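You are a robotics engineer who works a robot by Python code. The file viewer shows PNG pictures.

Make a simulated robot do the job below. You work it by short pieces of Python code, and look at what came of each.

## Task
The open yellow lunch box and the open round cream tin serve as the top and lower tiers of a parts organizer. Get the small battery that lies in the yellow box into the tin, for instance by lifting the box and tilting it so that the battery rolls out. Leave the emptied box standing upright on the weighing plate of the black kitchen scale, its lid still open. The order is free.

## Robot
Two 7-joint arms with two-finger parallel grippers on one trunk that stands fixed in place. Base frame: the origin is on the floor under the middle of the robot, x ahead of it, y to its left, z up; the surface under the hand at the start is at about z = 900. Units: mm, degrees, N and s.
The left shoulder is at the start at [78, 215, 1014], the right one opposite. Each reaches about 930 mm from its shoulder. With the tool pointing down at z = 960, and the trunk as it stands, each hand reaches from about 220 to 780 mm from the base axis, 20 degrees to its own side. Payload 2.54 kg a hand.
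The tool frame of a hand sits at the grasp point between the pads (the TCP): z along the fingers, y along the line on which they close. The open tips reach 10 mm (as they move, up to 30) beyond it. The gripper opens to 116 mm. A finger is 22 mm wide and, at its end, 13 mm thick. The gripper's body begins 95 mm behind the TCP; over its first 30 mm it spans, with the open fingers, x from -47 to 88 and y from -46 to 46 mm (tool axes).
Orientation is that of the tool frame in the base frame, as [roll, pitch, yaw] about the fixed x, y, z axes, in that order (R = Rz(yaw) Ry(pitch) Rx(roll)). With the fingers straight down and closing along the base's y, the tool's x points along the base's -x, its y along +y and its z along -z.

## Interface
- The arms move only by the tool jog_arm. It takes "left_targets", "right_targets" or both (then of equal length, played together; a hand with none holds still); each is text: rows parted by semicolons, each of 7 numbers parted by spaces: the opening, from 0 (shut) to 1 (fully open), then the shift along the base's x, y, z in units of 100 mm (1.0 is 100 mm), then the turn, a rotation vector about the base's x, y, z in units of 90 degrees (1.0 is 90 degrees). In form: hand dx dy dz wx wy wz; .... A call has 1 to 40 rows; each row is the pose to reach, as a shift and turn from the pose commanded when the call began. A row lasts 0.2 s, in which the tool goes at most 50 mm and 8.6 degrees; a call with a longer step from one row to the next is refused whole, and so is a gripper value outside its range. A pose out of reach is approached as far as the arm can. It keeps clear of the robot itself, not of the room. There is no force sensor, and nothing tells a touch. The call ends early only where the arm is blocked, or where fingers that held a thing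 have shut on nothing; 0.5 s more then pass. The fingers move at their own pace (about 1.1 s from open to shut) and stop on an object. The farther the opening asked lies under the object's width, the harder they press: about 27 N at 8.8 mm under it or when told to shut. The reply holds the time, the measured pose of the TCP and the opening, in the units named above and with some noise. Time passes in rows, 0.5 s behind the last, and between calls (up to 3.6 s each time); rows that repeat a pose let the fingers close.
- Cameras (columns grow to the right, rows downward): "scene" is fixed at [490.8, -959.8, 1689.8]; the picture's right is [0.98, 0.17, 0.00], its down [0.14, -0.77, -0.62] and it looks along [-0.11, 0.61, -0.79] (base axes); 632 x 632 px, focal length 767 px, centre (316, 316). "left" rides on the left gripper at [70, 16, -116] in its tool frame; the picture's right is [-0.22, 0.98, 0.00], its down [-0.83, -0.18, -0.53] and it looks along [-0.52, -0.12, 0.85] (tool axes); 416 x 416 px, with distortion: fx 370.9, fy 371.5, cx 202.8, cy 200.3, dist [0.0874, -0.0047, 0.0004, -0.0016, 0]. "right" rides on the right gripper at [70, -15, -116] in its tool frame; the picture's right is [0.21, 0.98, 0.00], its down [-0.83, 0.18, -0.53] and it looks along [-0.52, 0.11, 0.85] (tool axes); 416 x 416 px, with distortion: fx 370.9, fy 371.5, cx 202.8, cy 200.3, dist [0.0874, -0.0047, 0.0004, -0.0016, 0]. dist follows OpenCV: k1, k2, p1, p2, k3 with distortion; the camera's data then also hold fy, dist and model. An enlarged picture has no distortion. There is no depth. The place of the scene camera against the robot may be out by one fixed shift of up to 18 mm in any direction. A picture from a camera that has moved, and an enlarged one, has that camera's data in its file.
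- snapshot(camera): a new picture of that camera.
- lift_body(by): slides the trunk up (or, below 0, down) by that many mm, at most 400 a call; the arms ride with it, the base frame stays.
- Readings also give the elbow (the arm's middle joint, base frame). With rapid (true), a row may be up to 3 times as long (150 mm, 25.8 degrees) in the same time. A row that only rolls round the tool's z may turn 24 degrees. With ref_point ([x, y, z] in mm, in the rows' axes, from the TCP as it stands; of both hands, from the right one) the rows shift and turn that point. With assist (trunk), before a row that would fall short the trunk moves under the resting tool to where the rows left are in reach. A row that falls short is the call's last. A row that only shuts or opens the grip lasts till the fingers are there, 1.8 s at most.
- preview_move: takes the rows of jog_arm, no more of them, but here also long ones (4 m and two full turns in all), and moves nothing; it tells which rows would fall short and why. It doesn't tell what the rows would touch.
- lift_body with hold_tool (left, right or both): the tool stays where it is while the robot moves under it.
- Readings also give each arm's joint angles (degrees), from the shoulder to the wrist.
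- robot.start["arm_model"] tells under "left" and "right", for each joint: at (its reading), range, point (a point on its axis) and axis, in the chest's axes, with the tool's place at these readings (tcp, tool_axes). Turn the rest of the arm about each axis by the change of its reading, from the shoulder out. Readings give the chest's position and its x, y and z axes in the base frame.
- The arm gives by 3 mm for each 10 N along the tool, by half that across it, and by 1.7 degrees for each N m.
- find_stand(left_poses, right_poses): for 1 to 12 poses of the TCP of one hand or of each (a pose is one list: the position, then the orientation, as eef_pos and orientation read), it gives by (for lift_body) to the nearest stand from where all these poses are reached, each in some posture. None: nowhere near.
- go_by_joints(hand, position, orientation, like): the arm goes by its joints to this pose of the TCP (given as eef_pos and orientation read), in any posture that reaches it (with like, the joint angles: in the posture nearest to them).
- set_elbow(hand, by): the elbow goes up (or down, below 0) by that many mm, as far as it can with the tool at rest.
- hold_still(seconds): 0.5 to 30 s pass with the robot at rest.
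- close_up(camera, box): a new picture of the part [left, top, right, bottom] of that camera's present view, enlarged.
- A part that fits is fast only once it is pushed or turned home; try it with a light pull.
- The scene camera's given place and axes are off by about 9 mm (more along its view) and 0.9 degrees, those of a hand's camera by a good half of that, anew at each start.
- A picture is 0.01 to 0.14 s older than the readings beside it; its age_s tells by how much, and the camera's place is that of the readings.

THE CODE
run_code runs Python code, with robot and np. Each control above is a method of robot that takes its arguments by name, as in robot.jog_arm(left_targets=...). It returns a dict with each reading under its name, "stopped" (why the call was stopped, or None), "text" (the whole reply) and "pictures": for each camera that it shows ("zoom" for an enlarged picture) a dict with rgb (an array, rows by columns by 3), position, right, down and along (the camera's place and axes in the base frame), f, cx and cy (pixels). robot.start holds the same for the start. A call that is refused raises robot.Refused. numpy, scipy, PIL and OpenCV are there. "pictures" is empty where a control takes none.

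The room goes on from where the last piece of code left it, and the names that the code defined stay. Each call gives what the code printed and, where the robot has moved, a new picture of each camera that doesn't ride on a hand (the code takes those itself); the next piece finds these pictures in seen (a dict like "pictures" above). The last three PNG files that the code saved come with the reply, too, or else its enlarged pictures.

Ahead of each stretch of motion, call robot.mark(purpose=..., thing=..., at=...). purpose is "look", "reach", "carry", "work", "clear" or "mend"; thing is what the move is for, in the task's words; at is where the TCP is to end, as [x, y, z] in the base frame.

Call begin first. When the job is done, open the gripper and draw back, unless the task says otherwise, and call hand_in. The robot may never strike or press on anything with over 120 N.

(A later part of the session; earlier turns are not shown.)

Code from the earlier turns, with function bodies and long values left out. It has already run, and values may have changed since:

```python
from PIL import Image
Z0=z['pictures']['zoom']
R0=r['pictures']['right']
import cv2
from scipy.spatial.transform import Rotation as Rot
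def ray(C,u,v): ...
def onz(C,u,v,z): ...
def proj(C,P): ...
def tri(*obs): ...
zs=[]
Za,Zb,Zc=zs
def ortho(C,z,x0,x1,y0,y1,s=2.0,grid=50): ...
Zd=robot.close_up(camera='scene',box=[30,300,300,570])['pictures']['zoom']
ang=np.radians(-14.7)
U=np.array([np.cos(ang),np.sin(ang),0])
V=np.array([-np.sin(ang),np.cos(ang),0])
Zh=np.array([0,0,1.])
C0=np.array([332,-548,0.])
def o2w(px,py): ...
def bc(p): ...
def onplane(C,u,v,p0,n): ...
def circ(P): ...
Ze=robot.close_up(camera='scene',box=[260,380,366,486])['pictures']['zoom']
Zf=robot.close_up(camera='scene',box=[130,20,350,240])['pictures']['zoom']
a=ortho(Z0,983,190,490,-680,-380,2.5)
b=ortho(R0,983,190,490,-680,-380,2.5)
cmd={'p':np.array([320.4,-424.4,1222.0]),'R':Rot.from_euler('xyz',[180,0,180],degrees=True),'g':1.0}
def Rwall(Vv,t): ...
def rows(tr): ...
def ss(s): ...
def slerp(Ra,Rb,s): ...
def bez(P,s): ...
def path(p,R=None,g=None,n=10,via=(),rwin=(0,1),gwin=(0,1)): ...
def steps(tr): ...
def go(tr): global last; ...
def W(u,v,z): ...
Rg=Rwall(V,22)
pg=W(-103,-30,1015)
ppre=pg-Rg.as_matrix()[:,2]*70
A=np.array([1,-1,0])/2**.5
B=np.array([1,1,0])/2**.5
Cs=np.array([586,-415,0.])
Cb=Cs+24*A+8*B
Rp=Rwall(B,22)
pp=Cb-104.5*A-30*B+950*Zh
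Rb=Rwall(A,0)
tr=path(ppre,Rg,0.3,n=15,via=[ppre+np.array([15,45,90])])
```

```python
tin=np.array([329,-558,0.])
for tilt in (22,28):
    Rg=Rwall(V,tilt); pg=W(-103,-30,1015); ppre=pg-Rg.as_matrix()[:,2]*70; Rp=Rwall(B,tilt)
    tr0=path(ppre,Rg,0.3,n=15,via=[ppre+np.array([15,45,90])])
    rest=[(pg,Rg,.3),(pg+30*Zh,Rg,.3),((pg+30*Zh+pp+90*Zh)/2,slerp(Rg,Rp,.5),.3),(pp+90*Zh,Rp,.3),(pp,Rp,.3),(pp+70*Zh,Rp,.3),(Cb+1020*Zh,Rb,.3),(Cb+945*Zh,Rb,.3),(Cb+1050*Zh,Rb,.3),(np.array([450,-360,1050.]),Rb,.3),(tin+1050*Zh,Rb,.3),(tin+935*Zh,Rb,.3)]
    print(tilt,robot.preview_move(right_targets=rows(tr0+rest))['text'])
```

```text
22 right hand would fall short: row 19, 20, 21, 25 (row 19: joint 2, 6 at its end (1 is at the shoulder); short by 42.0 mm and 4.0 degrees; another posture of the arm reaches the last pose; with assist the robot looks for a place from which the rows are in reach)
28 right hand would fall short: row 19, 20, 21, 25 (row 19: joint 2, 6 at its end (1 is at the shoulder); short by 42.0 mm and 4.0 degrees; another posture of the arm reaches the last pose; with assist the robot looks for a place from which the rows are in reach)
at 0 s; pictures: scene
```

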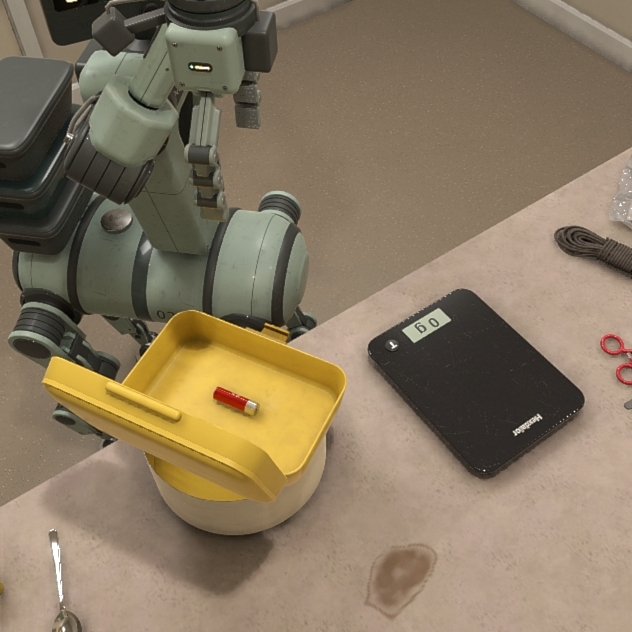

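```python
from scipy.optimize import least_squares
M=robot.start['arm_model']['right']; chest=np.array([47.9,-0.3,1013.7])
lo,hi=np.array(M['range']).T
def fk(q,dz=0):
    R=np.eye(3);t=np.zeros(3);pts=[]
    for i in range(7):
        a=np.array(M['axis'][i]);a=a/np.linalg.norm(a);p=np.array(M['point'][i])
        pts.append(R@p+t+chest+dz*Zh)
        Ri=Rot.from_rotvec(a*np.radians(q[i]-M['at'][i])).as_matrix()
        t=R@(p-Ri@p)+t;R=R@Ri
    return R@np.array(M['tcp'])+t+chest+dz*Zh,R@np.array(M['tool_axes']).T,pts
def ik(p,R,q0,q2,dz=0):
    def f(x):
        q=np.insert(x,1,q2);a,b,_=fk(q,dz)
        return np.r_[a-p,5*Rot.from_matrix(b@R.as_matrix().T).as_rotvec(degrees=True)]
    s=least_squares(f,np.delete(q0,1),max_nfev=60); return np.insert(s.x,1,q2),np.linalg.norm(s.fun)
Rg=Rwall(V,22); pg=W(-103,-30,1015); ppre=pg-Rg.as_matrix()[:,2]*70; Rp=Rwall(B,22)
for n,p,R in [('start',cmd['p'],cmd['R']),('pre',ppre,Rg),('g',pg,Rg),('above',pp+90*Zh,Rp),('place',pp,Rp),('bat',Cb+945*Zh,Rb),('batup',Cb+1030*Zh,Rb),('tinup',tin+1050*Zh,Rb),('tin',tin+935*Zh,Rb)]:
    q=np.array(M['at']); print(n)
    for q2 in (-22,-10,0,10,20,30,40,50,60):
        q_,e=ik(p,R,q,q2)
        if e<1: q=q_; print('  ',q,fk(q)[2][3],'OK' if (q>=lo-.3).all() and (q<=hi+.3).all() else '')
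```

```text
start
   [126.9 -10.   53.9  82.1  48.9 129.2  80.3] [ 348.7 -170.4 1231.8] 
   [116.9   0.   36.2  82.1  56.5 140.8  67.8] [ 382.7 -227.1 1186.5] 
   [111.2  10.   23.1  82.1  60.7 151.   56.9] [ 391.4 -283.8 1155. ] 
   [108.   20.   11.5  82.1  61.2 160.4  44.2] [ 383.4 -338.8 1133.4] 
   [106.8  30.    0.1  82.1  51.6 169.2  22.3] [ 362.2 -390.3 1120.7] 
   [108.2  40.  -12.5  82.1  -5.8 174.1 -47.4] [ 329.2 -437.  1116.8] 
   [ 113.5   50.   -29.    82.1  -55.2  167.6 -109.7] [ 284.  -477.2 1122.5] 
   [ 130.2   60.   -59.1   82.1  -61.5  155.3 -133.1] [ 216.3 -509.8 1144.2] 
pre
   [140.4 -22.   82.2 115.3  33.6  70.    7.4] [ 287.5 -102.5 1271.1] OK
   [110.9 -10.   52.9 115.3  56.7  92.6 -14.9] [ 398.2 -170.2 1149. ] OK
   [100.    0.   42.1 115.3  64.7 105.8 -22.4] [ 420.  -228.7 1089.2] OK
   [ 92.1  10.   34.3 115.3  70.6 117.9 -27.8] [ 419.8 -287.2 1043. ] 
   [ 85.9  20.   28.2 115.3  75.6 129.4 -31.9] [ 404.  -343.9 1007.8] 
   [ 80.6  30.   23.  115.3  80.1 140.5 -35.3] [ 376.1 -397.1  982.9] 
   [ 75.9  40.   18.6 115.3  84.5 151.4 -38. ] [ 338.6 -445.2  968. ] 
   [ 71.7  50.   14.7 115.3  89.8 162.1 -39.3] [ 293.9 -486.7  962.8] 
   [ 67.7  60.   11.1 115.3 100.3 172.6 -35.1] [ 244.2 -520.4  966.9] 
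g
   [111.5 -10.   63.8 121.3  61.4  81.1 -15.2] [ 398.2 -172.2 1149.5] OK
   [ 95.9   0.   51.3 121.3  71.6  98.5 -22.8] [ 424.8 -230.9 1061.9] OK
   [ 85.   10.   43.4 121.3  78.6 113.1 -26.8] [ 420.2 -289.6  998.4] OK
   [ 76.1  20.   37.9 121.3  84.8 126.5 -29. ] [ 396.9 -346.6  951.3] 
   [ 68.2  30.   33.9 121.3  91.1 139.1 -29.7] [ 360.3 -400.   918.5] 
   [ 60.4  40.   31.3 121.3  99.2 151.3 -27.8] [ 313.6 -448.3  899.3] 
   [ 52.   50.   30.4 121.3 113.5 162.8 -19.1] [ 259.6 -489.9  893.4] 
   [ 41.4  60.   32.1 121.3 158.6 171.6  20.4] [ 200.3 -523.7  900.6] 
above
   [ 94.7 -22.   54.3  77.6  68.8 120.6  65. ] [ 406.5  -99.2 1052.1] 
   [ 83.3 -10.   30.3  77.6  86.3 136.9  60.4] [ 424.  -164.5  990.7] 
   [ 79.1   0.   16.   77.6 100.9 148.   61.6] [ 425.2 -220.8  966.1] 
   [ 77.3  10.    3.2  77.6 121.  157.8  69.8] [ 418.4 -277.2  957.8] 
   [ 77.9  20.   -9.7  77.6 156.6 164.7  94. ] [ 404.8 -331.8  964. ] 
   [ 81.3  30.  -24.5  77.6 209.2 164.1 134.9] [ 384.4 -383.1  985.4] 
   [ 89.8  40.  -45.   77.6 246.9 154.7 158.7] [ 355.2 -429.4 1026.8] 
place
   [ 79.2 -22.   46.9  86.5  80.  120.7  65.2] [404.6 -97.7 965.3] 
   [ 69.7 -10.   27.7  86.5  95.8 136.2  64.5] [ 408.9 -163.7  910.3] 
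   [ 65.8   0.   15.6  86.5 110.4 146.9  68.6] [ 405.  -220.7  887.5] 
   [ 64.   10.    4.6  86.5 131.2 155.9  79.8] [ 396.2 -277.7  880.5] 
   [ 64.1  20.   -6.4  86.5 164.4 161.5 103.9] [ 383.2 -332.9  887.8] 
   [ 66.6  30.  -18.7  86.5 206.4 160.5 136.6] [ 366.5 -384.7  909.4] 
   [ 72.7  40.  -34.4  86.5 238.1 152.7 158. ] [ 345.7 -431.6  947.4] 
   [ 88.3  50.  -61.9  86.5 261.7 138.3 167.3] [ 316.6 -472.  1016.2] 
bat
   [120.6 -10.  112.8  67.8  56.   87.5 174.1] [ 381.4 -172.6 1183.9] 
   [134.1   0.  139.9  67.9  28.5  75.8 187. ] [ 339.8 -228.1 1246.4] 
   [140.3  10.  157.2  67.9   7.5  72.  198.9] [ 311.6 -283.6 1266. ] 
   [143.1  20.  172.3  67.9 -11.5  72.4 210.1] [ 290.8 -337.4 1264. ] 
   [143.1  30.  187.5  67.9 -29.3  76.  220.1] [ 276.6 -387.9 1245.3] 
   [139.5  40.  205.5  67.9 -46.6  82.6 228.7] [ 269.5 -433.6 1210.1] 
   [127.8  50.  233.6  67.9 -66.4  93.7 236. ] [ 272.6 -473.  1150. ] 
batup
   [ 94.6   0.   45.4  57.6 113.4 129.3 174. ] [ 425.7 -229.6 1055.7] 
   [ 87.7  10.   23.4  57.6 143.5 139.1 184.8] [ 421.7 -283.9 1018.5] 
   [ 85.1  20.    4.8  57.6 174.9 142.9 200.6] [ 406.8 -336.6 1005.8] 
   [ 86.1  30.  -14.3  57.6 206.4 141.  217.1] [ 384.1 -386.  1012.1] 
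   [ 92.1  40.  -38.7  57.6 236.5 133.3 229.7] [ 353.3 -430.7 1039.7] 
tinup
   [119.6   0.   71.9  93.   58.5 104.1 123.2] [ 379.3 -234.3 1191.8] OK
   [100.7  10.   52.5  93.   75.1 124.2 113.8] [ 411.6 -291.7 1089.4] 
   [ 89.8  20.   41.   93.   86.9 139.  110.7] [ 402.4 -347.3 1027.6] 
   [ 81.6  30.   32.2  93.   99.8 151.8 112. ] [ 375.  -399.6  987.1] 
   [ 75.   40.   24.9  93.  120.2 162.8 122.3] [ 336.4 -446.7  963.2] 
   [ 69.4  50.   18.3  93.  167.7 169.7 160.5] [ 290.7 -487.5  954. ] 
   [ 64.7  60.   12.   93.  226.8 166.2 210.7] [ 241.2 -520.5  958.1] 
tin
   [104.6   0.   75.6 104.8  71.9  99.7 116.8] [ 415.3 -234.7 1106.8] OK
   [ 81.8  10.   57.4 104.8  89.6 124.8 112.4] [ 417.7 -292.7  975.8] 
   [ 68.4  20.   47.8 104.8 104.1 141.5 115.2] [ 383.9 -348.9  906.8] 
   [ 57.6  30.   41.1 104.8 124.3 154.7 126.3] [ 336.3 -401.7  867.5] 
   [ 47.8  40.   36.5 104.8 161.5 162.9 155.5] [ 281.7 -449.4  850.7] 
   [ 37.9  50.   33.7 104.8 210.5 161.5 197. ] [ 224.  -490.6  853.1] 
   [ 26.3  60.   33.7 104.8 240.2 152.6 219.2] [ 166.2 -524.   872.8]
at 0 s; pictures: none, as the robot has not moved
```

```python
def ik3(p,R,q0,q3,dz=0):
    def f(x):
        q=np.insert(x,2,q3);a,b,_=fk(q,dz)
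        return np.r_[a-p,5*Rot.from_matrix(b@R.as_matrix().T).as_rotvec(degrees=True)]
    s=least_squares(f,np.delete(q0,2),max_nfev=60); return np.insert(s.x,2,q3),np.linalg.norm(s.fun)
Cx=Cs+5*A; Rx=Rwall(-A,22); px=Cx-104.5*B+30*A+950*Zh
for n,p,R in [('start',cmd['p'],cmd['R']),('pre',ppre,Rg),('g',pg,Rg),('mid',(pg+pp)/2+60*Zh,slerp(Rg,Rp,.5)),('above',pp+90*Zh,Rp),('place',pp,Rp),('bat',Cb+945*Zh,Rb),('midx',(pg+px)/2+60*Zh,slerp(Rg,Rx,.5)),('abovex',px+80*Zh,Rx),('placex',px,Rx),('batx',Cx+945*Zh,Rwall(B,0)),('tinup',tin+1050*Zh,Rb),('tin',tin+935*Zh,Rb)]:
    q=np.array(M['at']); print(n)
    for q3 in (40,55,70,85,100,115,130,145):
        q_,e=ik3(p,R,q,q3)
        if e<1: q=q_; print('  ',q,fk(q)[2][3],'OK' if (q>=lo-.3).all() and (q<=hi+.3).all() else '')
tr0=path(ppre,Rg,0.3,n=15,via=[ppre+np.array([15,45,90])])
Rbx=Rwall(B,0)
rest=[(pg,Rg,.3),(pg+30*Zh,Rg,.3),((pg+30*Zh+px+90*Zh)/2,slerp(Rg,Rx,.5),.3),(px+80*Zh,Rx,.3),(px,Rx,.3),(px+70*Zh,Rx,.3),(Cx+1020*Zh,Rbx,.3),(Cx+945*Zh,Rbx,.3),(Cx+1040*Zh,Rbx,.3),(np.array([450,-460,1040.]),Rbx,.3),(tin+1040*Zh,Rbx,.3),(tin+935*Zh,Rbx,.3)]
print(robot.preview_move(right_targets=rows(tr0+rest))['text'])
```

```text
start
   [118.9  -2.5  40.   82.1  55.  138.1  70.7] [ 377.2 -212.9 1196.2] 
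   [127.6 -10.5  55.   82.1  48.4 128.6  81. ] [ 345.8 -167.6 1234.7] 
   [137.5 -15.5  70.   82.1  41.3 120.7  90.6] [ 304.3 -139.9 1270.5] 
   [147.8 -17.7  85.   82.1  33.9 114.3  99.9] [ 257.3 -127.8 1301.9] OK
   [158.3 -17.3 100.   82.1  25.9 109.2 109.5] [ 206.9 -130.2 1328.4] OK
   [168.5 -14.2 115.   82.1  17.  105.3 119.9] [ 154.5 -147.2 1349. ] OK
   [178.1  -8.2 130.   82.1   6.9 102.9 131.4] [ 102.5 -180.6 1361.7] 
   [186.3   0.8 145.   82.1  -4.4 102.6 144.3] [  55.6 -231.9 1363.2] 
pre
   [ 97.9   2.4  40.  115.3  66.3 108.8 -23.9] [ 421.7 -243.  1076.8] OK
   [113.  -11.5  55.  115.3  55.1  90.4 -13.4] [ 392.  -161.5 1159.7] OK
   [128.1 -19.2  70.  115.3  43.7  77.5  -2.4] [ 338.6 -118.2 1227.1] OK
   [143.2 -22.3  85.  115.3  31.1  68.5   9.9] [ 275.  -100.9 1280.2] OK
   [158.3 -21.7 100.  115.4  16.3  62.7  24.3] [ 204.1 -104.3 1321.4] OK
   [173.4 -17.2 115.  115.4  -1.2  60.7  41.6] [ 125.5 -129.3 1350.2] 
   [188.5  -7.7 130.  115.4 -21.5  64.2  61.5] [  39.1 -183.5 1360.7] 
   [203.7   9.  145.  115.4 -42.8  76.7  82.3] [ -45.2 -281.5 1335.3] 
g
   [ 79.7  15.8  40.  121.3  82.2 121.  -28.3] [ 408.6 -323.   969.2] 
   [100.7  -3.6  55.  121.3  68.6  92.7 -20.7] [ 420.1 -209.7 1089.8] OK
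   [119.  -13.1  70.  121.3  56.1  74.1 -10.9] [ 376.5 -154.1 1186.9] OK
   [136.5 -16.9  85.  121.3  41.6  60.6   1.8] [ 311.  -132.5 1262.1] OK
   [154.  -16.2 100.  121.3  22.5  51.4  19.3] [ 231.1 -136.6 1319.1] OK
   [171.7 -10.7 115.  121.3  -3.2  48.2  43.4] [ 136.6 -168.1 1356.1] 
   [190.5   1.4 130.  121.3 -32.9  55.5  71.2] [  26.8 -239.1 1359.7] 
   [214.1  26.9 145.  121.3 -61.9  81.8  96.4] [ -80.6 -384.  1277. ] 
mid
   [ 85.8 -10.8  40.  105.5  69.4 117.5  16.2] [ 424.3 -162.3 1003.8] 
   [ 97.2 -20.9  55.  105.5  60.5 103.6  23.1] [ 406.6 -105.6 1067. ] OK
   [109.5 -26.8  70.  105.5  52.   92.8  30.4] [ 378.2  -74.4 1127.2] 
   [122.1 -29.3  85.  105.5  43.2  84.1  38.3] [ 343.9  -61.6 1182.7] 
   [134.8 -28.8 100.  105.5  33.2  77.   47.4] [ 304.7  -64.1 1234.2] 
   [147.4 -25.2 115.  105.5  21.4  71.5  58.5] [ 259.9  -82.4 1282.3] 
   [159.4 -18.1 130.  105.5   6.4  68.2  72.6] [ 208.6 -121.2 1325.1] OK
   [170.4  -6.3 145.  105.5 -12.1  69.   90.2] [ 152.4 -188.2 1355.2] 
above
   [ 87.4 -15.6  40.   77.6  78.6 129.9  61.7] [ 418.8 -133.4 1013.6] 
   [ 95.  -22.3  55.   77.6  68.3 120.2  65.2] [ 405.8  -97.9 1054.1] 
   [103.7 -26.4  70.   77.6  59.1 112.   69.7] [ 389.   -76.6 1096.8] 
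   [113.  -28.2  85.   77.6  50.2 104.9  75. ] [ 369.8  -67.4 1139.4] 
   [122.4 -27.9 100.   77.6  41.1  98.8  81.1] [ 348.9  -69.2 1181.4] 
   [131.5 -25.3 115.   77.6  31.1  93.6  88.2] [ 326.4  -82.2 1222.2] 
   [139.9 -20.3 130.   77.6  19.8  89.5  96.8] [ 302.6 -108.  1260.5] OK
   [147.  -12.8 145.   77.6   6.8  87.1 106.9] [ 278.7 -148.6 1293.2] OK
place
   [ 75.4 -18.3  40.   86.5  85.1 125.9  64.4] [ 407.4 -117.8  944. ] 
   [ 84.  -25.6  55.   86.5  74.7 115.   66.7] [400.2 -79.1 991.3] 
   [ 93.6 -30.   70.   86.5  65.7 105.8  70.2] [ 389.4  -56.5 1040.2] 
   [103.8 -31.9  85.   86.5  57.1  97.7  74.7] [ 376.2  -47.  1088.6] 
   [114.1 -31.6 100.   86.5  48.1  90.6  80.2] [ 361.1  -48.9 1136.3] 
   [124.1 -28.8 115.   86.5  38.1  84.2  87. ] [ 343.9  -62.4 1183.4] 
   [133.4 -23.5 130.   86.5  26.2  78.7  95.8] [ 324.4  -89.9 1229.2] 
   [141.5 -15.2 145.   86.5  11.6  75.  107. ] [ 303.1 -134.8 1270.1] OK
bat
   [ 80.6   0.1  40.   67.8 124.5 129.7 174.3] [ 425.7 -228.6  971.6] 
   [ 87.7  -6.4  55.   67.8 107.1 120.8 169. ] [ 427.7 -192.5 1010.9] 
   [ 95.8 -10.6  70.   67.8  92.7 111.6 167.3] [ 423.  -169.4 1055.5] OK
   [104.5 -12.5  85.   67.8  79.7 102.7 167.9] [ 412.6 -159.1 1101.7] OK
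   [113.3 -12.1 100.   67.8  67.2  94.2 170.4] [ 397.5 -161.1 1147.3] OK
   [121.8  -9.5 115.   67.8  53.9  86.3 174.9] [ 378.3 -175.6 1190. ] 
   [129.6  -4.5 130.   67.9  39.3  79.4 181.4] [ 355.8 -203.1 1227.1] 
   [136.2   2.7 145.   67.9  22.5  74.3 190.3] [ 331.3 -243.2 1254.4] 
midx
   [ 85.5   1.5  40.  107.7  91.9 120.4 -28.4] [ 427.6 -237.6 1001.3] 
   [ 98.8 -10.8  55.  107.7  79.2 101.8 -26.9] [ 418.9 -166.1 1078.4] OK
   [112.7 -17.8  70.  107.7  68.5  86.8 -22.5] [ 388.1 -126.3 1150.7] OK
   [126.7 -20.7  85.  107.7  57.6  74.4 -16.2] [ 345.  -110.  1214.9] OK
   [140.8 -20.2 100.  107.7  44.8  63.8  -7.1] [ 292.7 -113.2 1271.3] OK
   [154.7 -15.9 115.  107.7  27.9  55.3   6.3] [ 231.3 -136.6 1319. ] OK
   [168.5  -7.3 130.  107.7   4.3  50.7  26. ] [ 160.3 -185.8 1353.2] OK
   [181.6   7.1 145.  107.7 -25.3  54.4  50.9] [  84.6 -269.9 1359.9] 
abovex
   [ 83.8   0.7  40.   89.6 115.6 121.  -27.6] [ 427.3 -232.7  991.1] 
   [ 93.9  -8.6  55.   89.6  99.7 107.5 -32.3] [ 424.9 -179.4 1049.1] OK
   [105.1 -14.3  70.   89.6  87.1  94.9 -33.1] [ 408.2 -147.4 1109.6] OK
   [116.7 -16.7  85.   89.6  75.5  83.3 -31.3] [ 381.8 -133.6 1168.2] OK
   [128.4 -16.2 100.   89.6  63.3  72.5 -27.1] [ 347.9 -136.3 1222.9] OK
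   [139.8 -12.7 115.   89.6  48.7  62.5 -19.9] [ 307.2 -155.8 1272.2] OK
   [150.7  -5.9 130.   89.6  29.5  54.2  -8. ] [ 260.3 -194.7 1312.4] OK
   [160.3   4.7 145.   89.6   4.   50.    9.9] [ 210.4 -255.3 1335.8] OK
placex
   [ 70.9   0.8  40.   97.1 125.3 120.4 -24.8] [ 413.4 -233.3  913.6] 
   [ 82.2  -9.6  55.   97.1 108.6 106.2 -32.6] [ 424.1 -173.2  978. ] OK
   [ 94.4 -15.8  70.   97.1  96.2  92.8 -35.6] [ 418.3 -138.1 1046.9] OK
   [107.  -18.5  85.   97.1  85.3  80.1 -35.8] [ 400.9 -123.3 1114.3] OK
   [119.7 -17.9 100.   97.1  74.   67.9 -33.5] [ 374.2 -126.2 1178.6] OK
   [132.2 -14.1 115.   97.1  60.2  56.  -27.8] [ 338.4 -147.3 1238.3] OK
   [144.2  -6.6 130.   97.1  40.2  44.9 -15.9] [ 293.  -190.2 1289.4] OK
   [155.1   5.4 145.   97.1   8.4  37.9   7.1] [ 239.2 -259.4 1321.9] OK
batx
   [ 78.9  -2.   40.   74.  121.5 131.7  80.4] [ 424.6 -216.   961.4] 
   [ 86.7  -9.1  55.   74.  104.4 121.8  75.2] [ 426.2 -176.4 1004.9] 
   [ 95.5 -13.6  70.   74.   90.6 111.9  73.7] [ 420.3 -151.5 1053.4] OK
   [104.8 -15.6  85.   74.   78.5 102.4  74.7] [ 408.6 -140.5 1103.1] OK
   [114.3 -15.2 100.   74.   66.6  93.4  77.5] [ 391.8 -142.6 1151.8] OK
   [123.6 -12.3 115.   74.   53.9  85.   82.3] [ 370.7 -158.1 1197.8] OK
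   [132.1  -7.  130.   74.   39.5  77.6  89.4] [ 345.8 -187.9 1238.2] OK
   [139.3   0.9 145.   74.   22.5  71.9  99.2] [ 318.3 -232.4 1268.3] OK
tinup
   [ 88.9  21.   40.   93.   88.1 140.4 110.6] [ 400.2 -352.9 1022.6] 
   [103.2   8.2  55.   93.   72.8 121.3 114.8] [ 410.3 -281.6 1103.4] 
   [117.7   0.6  70.   93.   60.1 105.9 122.1] [ 384.4 -238.  1182.5] OK
   [132.3  -2.6  85.   93.   47.3  93.4 131.4] [ 335.9 -219.2 1251.1] OK
   [147.   -2.  100.   93.   33.   83.7 142.8] [ 271.9 -222.9 1305.6] OK
   [161.6   2.7 115.   93.   16.   77.1 157.3] [ 196.3 -249.6 1341.9] OK
   [176.   11.9 130.   93.   -4.7  75.4 175.3] [ 114.2 -302.2 1351.4] 
   [190.3  26.6 145.   93.  -28.   81.2 195.4] [  39.3 -382.3 1319.5] 
tin
   [  8.3  70.2  40.  104.8  77.1 219.5  47.7] [ 108.4 -549.   910.7] 
   [-14.8  76.4  55.  104.8  85.4 228.6  49.7] [  72.  -559.3  946.5] 
   [-34.   78.6  70.  104.8  89.1 233.4  50. ] [  55.1 -562.1  967.6] 
   [-52.1  79.3  85.  104.8  91.8 237.1  50. ] [  43.3 -563.   984.6] 
   [-70.1  79.2 100.  104.8  94.2 240.5  49.8] [  33.2 -562.8 1001.3] 
   [-88.5  78.  115.  104.8  96.9 244.4  49.4] [  22.9 -561.5 1020.7] 
   [-108.4   75.1  130.   104.8  100.7  249.9   48.4] [  10.4 -557.4 1049.7] 
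   [-136.6   64.1  145.   104.8  110.9  264.2   44.3] [  -8.3 -535.  1128.8] 
every row is in reach
at 0 s; pictures: scene
```

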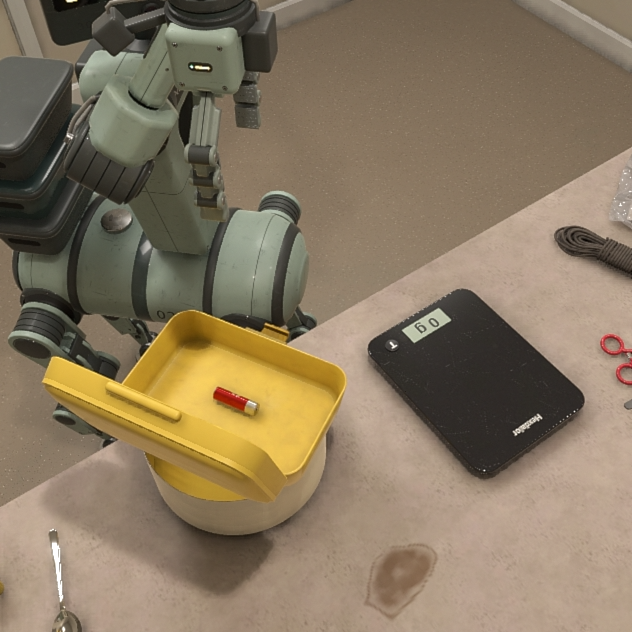

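```python
robot.mark(purpose='reach',thing='yellow lunch box',at=[float(v) for v in pg])
go(path(ppre,Rg,0.26,n=15,via=[ppre+np.array([15,45,90])],gwin=(0.1,0.7)))
R1=robot.snapshot(camera='right')['pictures']['right']
Image.fromarray(R1['rgb']).resize((1248,1248),Image.LANCZOS).save('a.png')
Z1=robot.close_up(camera='scene',box=[40,220,240,420])['pictures']['zoom']
Image.fromarray(Z1['rgb']).resize((1264,1264),Image.LANCZOS).save('b.png')
```

```text
stopped None | cmd [ 231.4 -525.5 1079.9] [-180.   -22.  -104.7]
t: 3.7
right_eef_pos: [230.1, -525.8, 1078.8]
right_orientation: [-179.9, -21.7, -104.9]
right_finger_gap: 30.0
right_joint angles: [139.0, -21.5, 80.7, 115.2, 34.9, 70.9, 6.3]
right_elbow: [290.9, -106.9, 1266.1]
right joints allow a turn about the tool's z of: [190.0, 0.0]
trunk travel left (down, up): [-250.0, 39.0]
chest position: [46.9, -1.3, 1013.0]
chest axes: [[1.0, 0.0, 0.0002], [0.0, 1.0, 0.0], [-0.0002, 0.0, 1.0]]
at 4 s; pictures: scene, a.png, b.png
```

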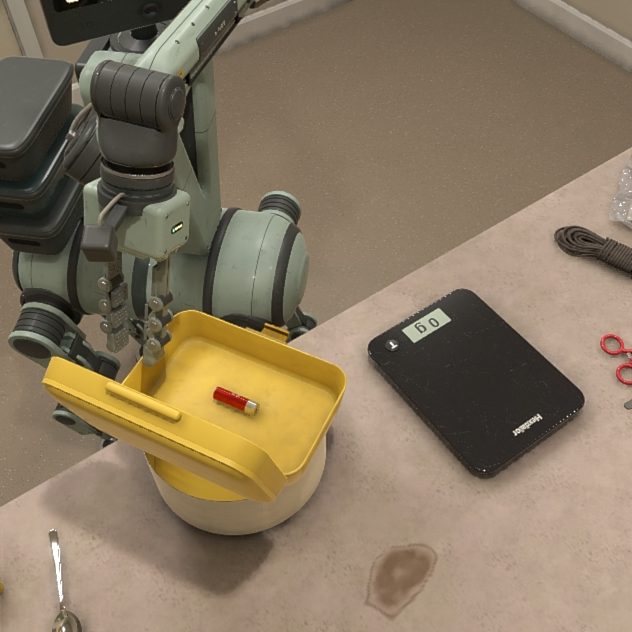

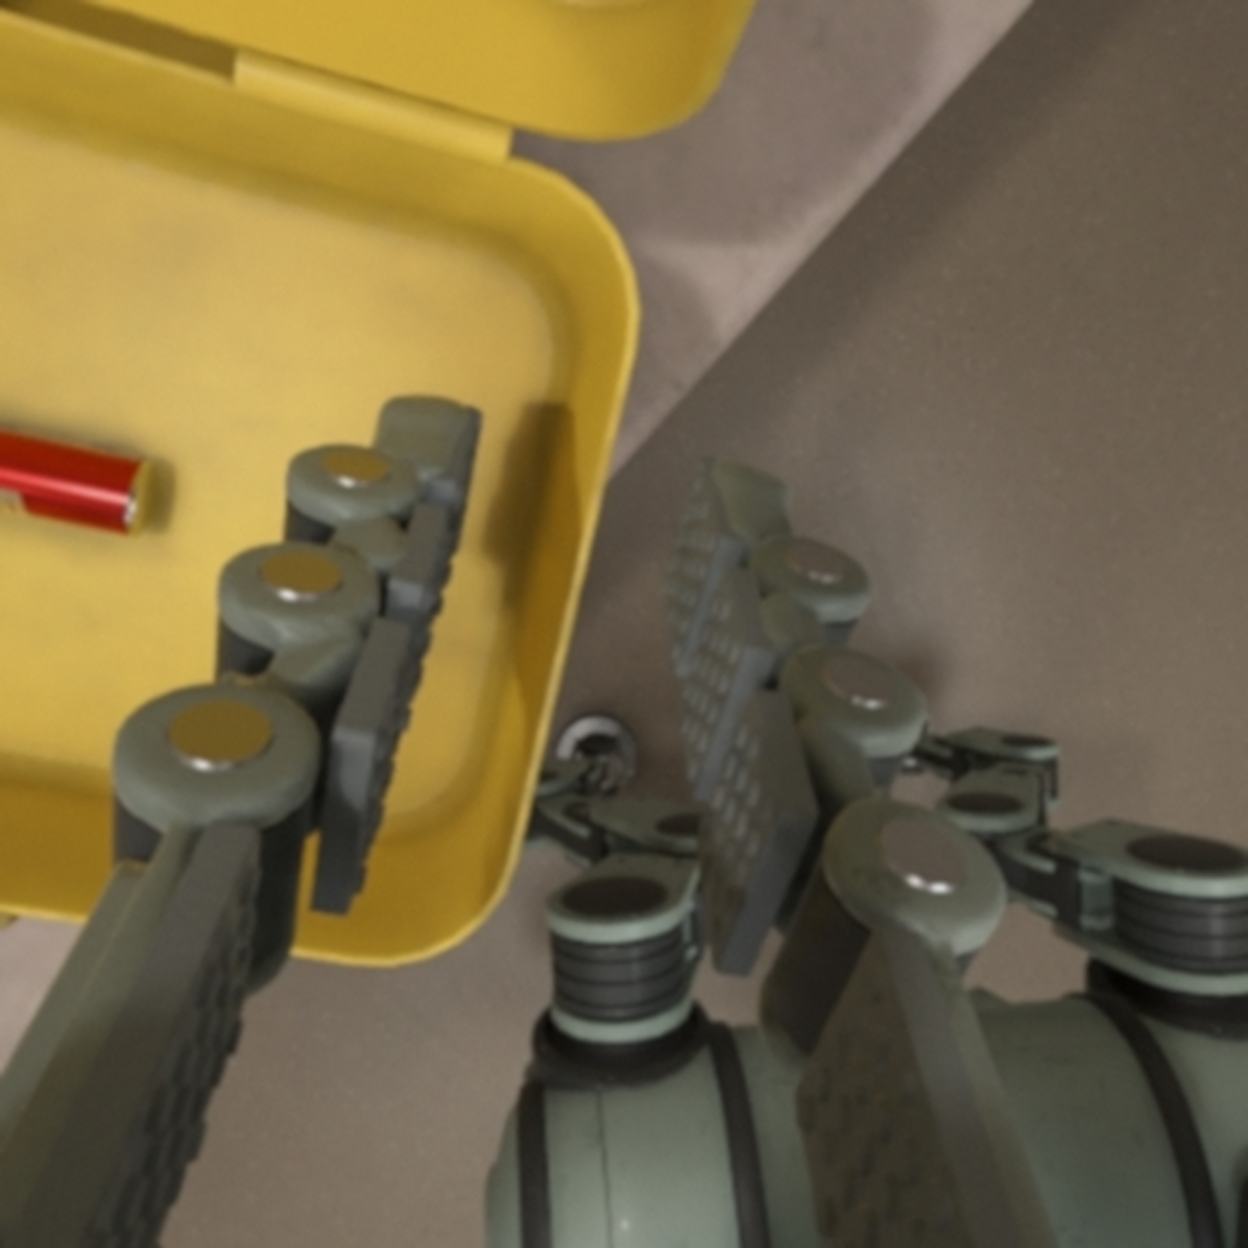

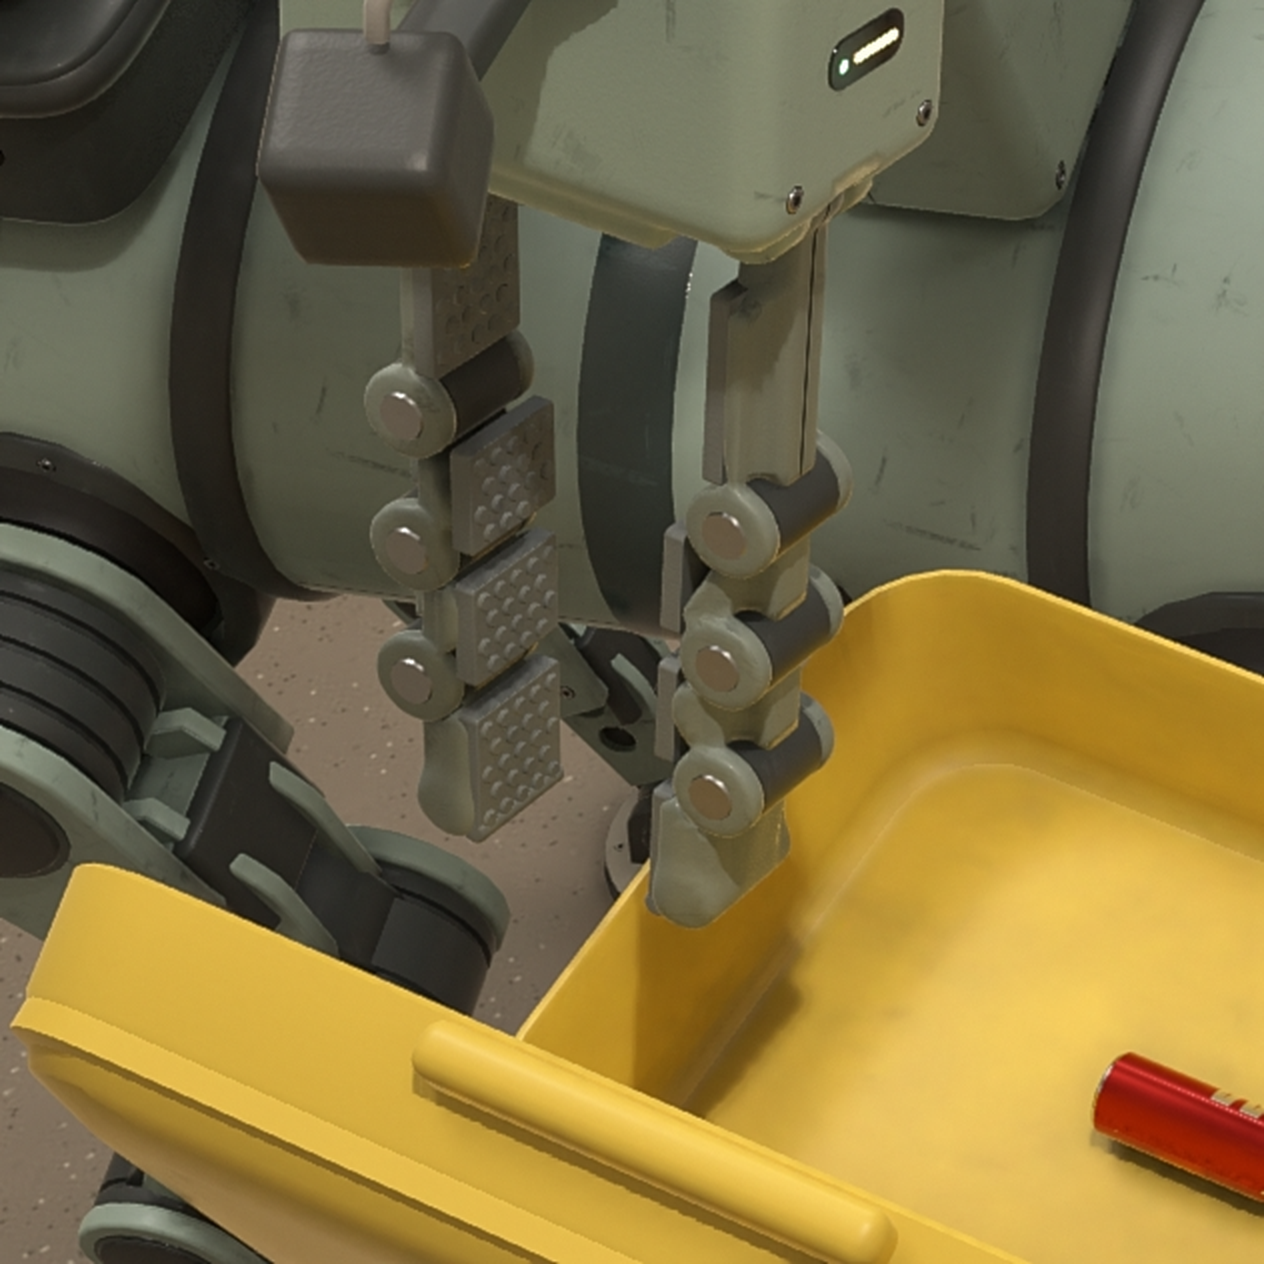

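```python
def tool(r):
    return np.array(r['right_eef_pos']),Rot.from_euler('xyz',r['right_orientation'],degrees=True).as_matrix()
p1,M1=tool(last)
for n,a,b in [('outer tip +x',(708,459),(480,841)),('outer tip -x',(668,570),(564,776)),('pin o3',(815,559),(412,680)),('pin i3',(355,465),(711,797)),('pin o2',(855,680),(406,548)),('pin i2',(302,574),(717,665)),('pin o1',(921,856),(401,413)),('pin i1',(221,734),(724,535))]:
    P,e=tri((R1,a[0]/3,a[1]/3),(Z1,b[0]/2,b[1]/2)); print(n,M1.T@(P-p1),e)
print('tip by scene on x=11', M1.T@(onplane(Z1,240,420.5,p1+11*M1[:,0],M1[:,0])-p1))
print('tip by hand on x=11', M1.T@(onplane(R1,708/3,459/3,p1+11*M1[:,0],M1[:,0])-p1),M1.T@(onplane(R1,482/3,411/3,p1+11*M1[:,0],M1[:,0])-p1))
P,e=tri((R1,138/3,497/3),(Z0,345,248),(R0,129/2,20/2));print('bat end',bc(P),e)
P,e=tri((R1,138/3,497/3),(Z0,345,248));print('bat end',bc(P),e)
P,e=tri((R1,138/3,497/3),(R0,129/2,20/2));print('bat end',bc(P),e)
P,e=tri((R1,468/3,938/3),(Z1,925/2,574/2));print('corner',bc(P),e)
for z in (1022,1025,1028):
    print(z,[bc(onz(R1,u/3,v/3,z))[:2] for u,v in [(632,350),(590,540),(520,850),(350,962),(50,912),(20,27),(220,83)]])
    print('   scene',[bc(onz(Z1,u/2,v/2,z))[:2] for u,v in [(525,1033),(645,870),(1050,592),(1250,667)]])
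```

```text
outer tip +x [ 0.9 17.8 45.3] [3.3, 3.3]
outer tip -x [-18.   15.2  41.5] [2.9, 2.9]
pin o3 [ 0.4 31.6 19.4] [3.5, 3.5]
pin i3 [  8.1 -30.9   9.8] [4.7, 4.7]
pin o2 [-2.6 34.5 -3.6] [4.1, 4.1]
pin i2 [  9.3 -31.3 -16.8] [5.0, 5.0]
pin o1 [-11.8  42.  -22.1] [4.5, 4.5]
pin i1 [ 11.2 -32.  -43. ] [5.5, 5.5]
tip by scene on x=11 [11.  14.7 38.8]
tip by hand on x=11 [11.   9.8 16.6] [ 11.  -19.9  17.2]
bat end [-23.8   3.9 992. ] [6.0, 4.4, 1.8]
bat end [-23.7   5.7 989. ] [5.0, 5.0]
bat end [ -28.4    6.7 1011.6] [0.5, 0.5]
corner [ -98.1   73.  1015.6] [3.4, 3.4]
1022 [array([-105.6,  -34.4]), array([-104.9,   -1.9]), array([-103.4,   55.5]), array([-77.3,  81. ]), array([-26.3,  78.6]), array([ -8.1, -60.4]), array([-36.2, -59.8])]
   scene [array([-105. ,  -45.5]), array([-104.9,   -9.6]), array([-72.6,  70.6]), array([-32.9,  70.6])]
1025 [array([-105.4,  -34.3]), array([-104.6,   -2.3]), array([-103.1,   54.2]), array([-77.5,  79.3]), array([-27.3,  77. ]), array([ -9.3, -59.9]), array([-37. , -59.3])]
   scene [array([-103.4,  -46.9]), array([-103.3,  -11.2]), array([-71.2,  68.7]), array([-31.6,  68.7])]
1028 [array([-105.1,  -34.1]), array([-104.3,   -2.7]), array([-102.9,   52.9]), array([-77.7,  77.6]), array([-28.3,  75.3]), array([-10.6, -59.3]), array([-37.9, -58.7])]
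   scene [array([-101.8,  -48.3]), array([-101.6,  -12.8]), array([-69.7,  66.8]), array([-30.3,  66.8])]
at 4 s; pictures: none, as the robot has not moved
```

```python
p0,M0=tool(robot.start)
def corr(C,x,Mt=None):
    D=dict(C); t=x[:3]; R=Rot.from_rotvec(np.radians(x[3:6])).as_matrix()
    if Mt is not None: t=Mt@t; R=Mt@R@Mt.T
    D['position']=C['position']+t
    for k in('right','down','along'): D[k]=R@C[k]
    return D
# observations: (cam, Mtool or None, u, v, scale)
def o(C,Mt,u,v,s): return (C,Mt,(u+.5)/s-.5,(v+.5)/s-.5)
pts={'bat':[o(R1,M1,138,497,3),o(Z1,None,1108,1097,2),o(Zb,M0,264,46,2)],
 'batnub':[o(Zc,None,333,766,1.5),o(Zb,M0,196,262,2)],
 'btn':[o(Za,None,191,311,1.5),o(Zb,M0,784,724,2)],
 'd1':[o(Za,None,226,253,1.5),o(R0,M0,432,385,2)],'d2':[o(Za,None,361,176,1.5),o(R0,M0,477,449,2)],
 'd3':[o(Za,None,406,220,1.5),o(R0,M0,447,464,2)],'d4':[o(Za,None,270,301,1.5),o(R0,M0,402,402,2)],
 'logo':[o(Za,None,685,601,1.5),o(R0,M0,236,531,2)],
 'l1':[o(Zc,None,385,258,1.5),o(Zb,M0,644,324,2)],'l2':[o(Zc,None,528,308,1.5),o(Zb,M0,588,446,2)]}
rim=[('near',o(R1,M1,632,350,3)),('near',o(R1,M1,590,540,3)),('near',o(R1,M1,520,850,3)),('front',o(R1,M1,330,958,3)),('front',o(R1,M1,50,912,3)),('back',o(R1,M1,20,27,3)),('back',o(R1,M1,220,83,3)),
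 ('near',o(Z1,None,525,1033,2)),('near',o(Z1,None,645,870,2)),('front',o(Z1,None,1050,592,2)),('front',o(Z1,None,1250,667,2)),('front',o(Zc,None,700,462,1.5)),
 ('far',o(Ze,None,690,185,1.5)),('far',o(Ze,None,430,663,1.5)),('front',o(Zb,M0,648,4,2)),('front',o(Zb,M0,400,565,2)),('far',o(Zb,M0,140,660,2)),('far',o(Zb,M0,220,694,2))]
names=list(pts)
def rres(ob,P,x):
    C=corr(ob[0],x[:6]) if ob[1] is None else corr(ob[0],x[6:12],ob[1])
    return (proj(C,P)[0]-np.array(ob[2:]))/C['f']/(0.0008 if ob[1] is None else 0.003)
def res(x):
    r=[x[:3]/8,x[3:6]/0.6,x[6:9]/3,x[9:12]/0.35]
    zt1,zt0,xp,y3,z3,y2,z2,y1,z1,hw=x[12:22]
    for a,b,P in [((708,459),(480,841),(hw,15.5,zt1)),((668,570),(564,776),(-hw,15.5,zt1)),((482,411),(648,905),(hw,-15.5,zt1)),((815,559),(412,680),(xp,y3,z3)),((355,465),(711,797),(xp,-y3,z3)),((855,680),(406,548),(xp,y2,z2)),((302,574),(717,665),(xp,-y2,z2)),((921,856),(401,413),(xp,y1,z1)),((221,734),(724,535),(xp,-y1,z1))]:
        Pw=p1+M1@np.array(P); r+=[rres(o(R1,M1,*a,3),Pw,x)/1.5,rres(o(Z1,None,*b,2),Pw,x)]
    for ob,P in [(o(Zf,None,459,461,1.5),(hw,58.5,zt0)),(o(Zf,None,555,468,1.5),(-hw,58.5,zt0)),(o(R0,M0,692,394,2),(hw,58.5,zt0)),(o(R0,M0,645,482,2),(-hw,58.5,zt0)),(o(R0,M0,62,264,2),(hw,-58.5,zt0)),(o(R0,M0,65,367,2),(-hw,-58.5,zt0))]:
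        r.append(rres(ob,p0+M0@np.array(P),x)/2)
    bx,by,ba,hl,hv,bz=x[22:28]; Uu=np.array([np.cos(np.radians(ba)),np.sin(np.radians(ba))]);Vv=np.array([-Uu[1],Uu[0]])
    for s,ob in rim:
        C=corr(ob[0],x[:6]) if ob[1] is None else corr(ob[0],x[6:12],ob[1])
        d=onz(C,ob[2],ob[3],bz)[:2]-[bx,by]
        r.append([{'near':d@Uu+hl,'far':d@Uu-hl,'front':d@Vv-hv,'back':d@Vv+hv}[s]/0.8])
    for i,n in enumerate(names):
        for ob in pts[n]: r.append(rres(ob,x[28+3*i:31+3*i],x)/(2 if n.startswith('bat') else 1))
    return np.concatenate([np.ravel(a) for a in r])
x0=np.r_[np.zeros(12),25,10,13,27,0,27,-20,27,-40,11,332,-548,-14.7,105,70,1025,np.ravel([tri(*[(a[0],a[2],a[3]) for a in pts[n]])[0] for n in names])]
s=least_squares(res,x0); X=s.x; sd=np.sqrt(np.diag(np.linalg.inv(s.jac.T@s.jac)))
np.set_printoptions(precision=2)
print('rms',np.sqrt(np.mean(s.fun**2)),np.abs(s.fun).max()); print('scene',X[:6],sd[:6]);print('hand',X[6:12],sd[6:12]);print('fing',X[12:22],sd[12:22]);print('box',X[22:28],sd[22:28])
for i,n in enumerate(names): print(n,X[28+3*i:31+3*i],sd[28+3*i:31+3*i])
```

```text
rms 0.728127263300761 2.867316541722919
scene [ 6.88 14.92 -5.   -0.39  1.13 -0.13] [4.3  3.95 3.7  0.32 0.25 0.27]
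hand [ 3.85  5.02  1.21  0.35 -0.21 -0.05] [0.7  0.51 2.3  0.18 0.2  0.21]
fing [ 28.64   9.68  11.37  27.75   2.4   28.16 -22.06  28.86 -46.14  10.47] [2.77 2.49 0.54 0.36 2.78 0.35 2.67 0.34 2.55 0.27]
box [ 329.13 -542.72  -16.44  103.74   67.44 1027.76] [0.52 0.89 0.32 0.6  0.69 3.45]
bat [ 305.95 -535.98  996.71] [0.87 1.21 3.88]
batnub [ 351.64 -548.5   995.36] [1.24 1.55 4.42]
btn [ 480.53 -389.91  919.6 ] [1.69 1.91 5.25]
d1 [ 489.46 -364.18  919.75] [1.81 2.1  5.38]
d2 [ 532.58 -322.21  918.52] [2.2  2.51 5.64]
d3 [ 549.25 -339.52  918.98] [2.26 2.4  5.56]
d4 [ 506.31 -381.1   918.85] [1.87 2.02 5.33]
logo [ 643.81 -476.58  919.75] [2.66 1.91 5.3 ]
l1 [ 340.12 -448.98 1011.25] [0.78 1.07 3.9 ]
l2 [ 369.02 -456.82 1012.08] [0.84 1.09 3.89]
at 4 s; pictures: none, as the robot has not moved
```

```python
np.set_printoptions(precision=1)
ang=np.radians(-16.3); U=np.array([np.cos(ang),np.sin(ang),0]); V=np.array([-np.sin(ang),np.cos(ang),0]); C0=np.array([329.1,-542.7,0])
Rg=Rwall(V,22); pg=W(-103.0,-25.5,1026)+np.array([0.7,0,0.5]); print(pg)
robot.mark(purpose='reach',thing='yellow lunch box',at=[float(v) for v in pg])
tr=path(pg,Rg,0.2,n=6,gwin=(0.4,1)); tr.append((pg,Rg,0.0))
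go(tr)
def snap(name='a.png'):
    r=robot.snapshot(camera='right'); C=r['pictures']['right']; p,Mt=tool(r if 'right_eef_pos' in r else last)
    Image.fromarray(C['rgb']).resize((1248,1248),Image.LANCZOS).save(name); return corr(C,X[6:12],Mt)
def zoom(box,name='b.png'):
    C=robot.close_up(camera='scene',box=box)['pictures']['zoom']
    Image.fromarray(C['rgb']).resize((1264,1264),Image.LANCZOS).save(name); return corr(C,X[:6])
R2=snap(); Z2=zoom([30,230,370,570]); p2,M2=tool(last)
```

```text
[ 223.8 -538.3 1026.5]
stopped None | cmd [ 223.8 -538.3 1026.5] [-180.   -22.  -106.3]
t: 5.7
right_eef_pos: [223.8, -539.8, 1027.9]
right_orientation: [-178.9, -22.1, -106.8]
right_finger_gap: 6.7
right_joint angles: [136.7, -19.2, 83.4, 121.3, 40.4, 62.9, 4.1]
right_elbow: [304.5, -119.5, 1259.5]
right joints allow a turn about the tool's z of: [190.0, -100.0]
trunk travel left (down, up): [-250.0, 39.0]
chest position: [46.9, -1.2, 1013.0]
chest axes: [[1.0, 0.0, 0.0002], [0.0, 1.0, -0.0002], [-0.0002, 0.0002, 1.0]]
at 6 s; pictures: scene, a.png, b.png
```

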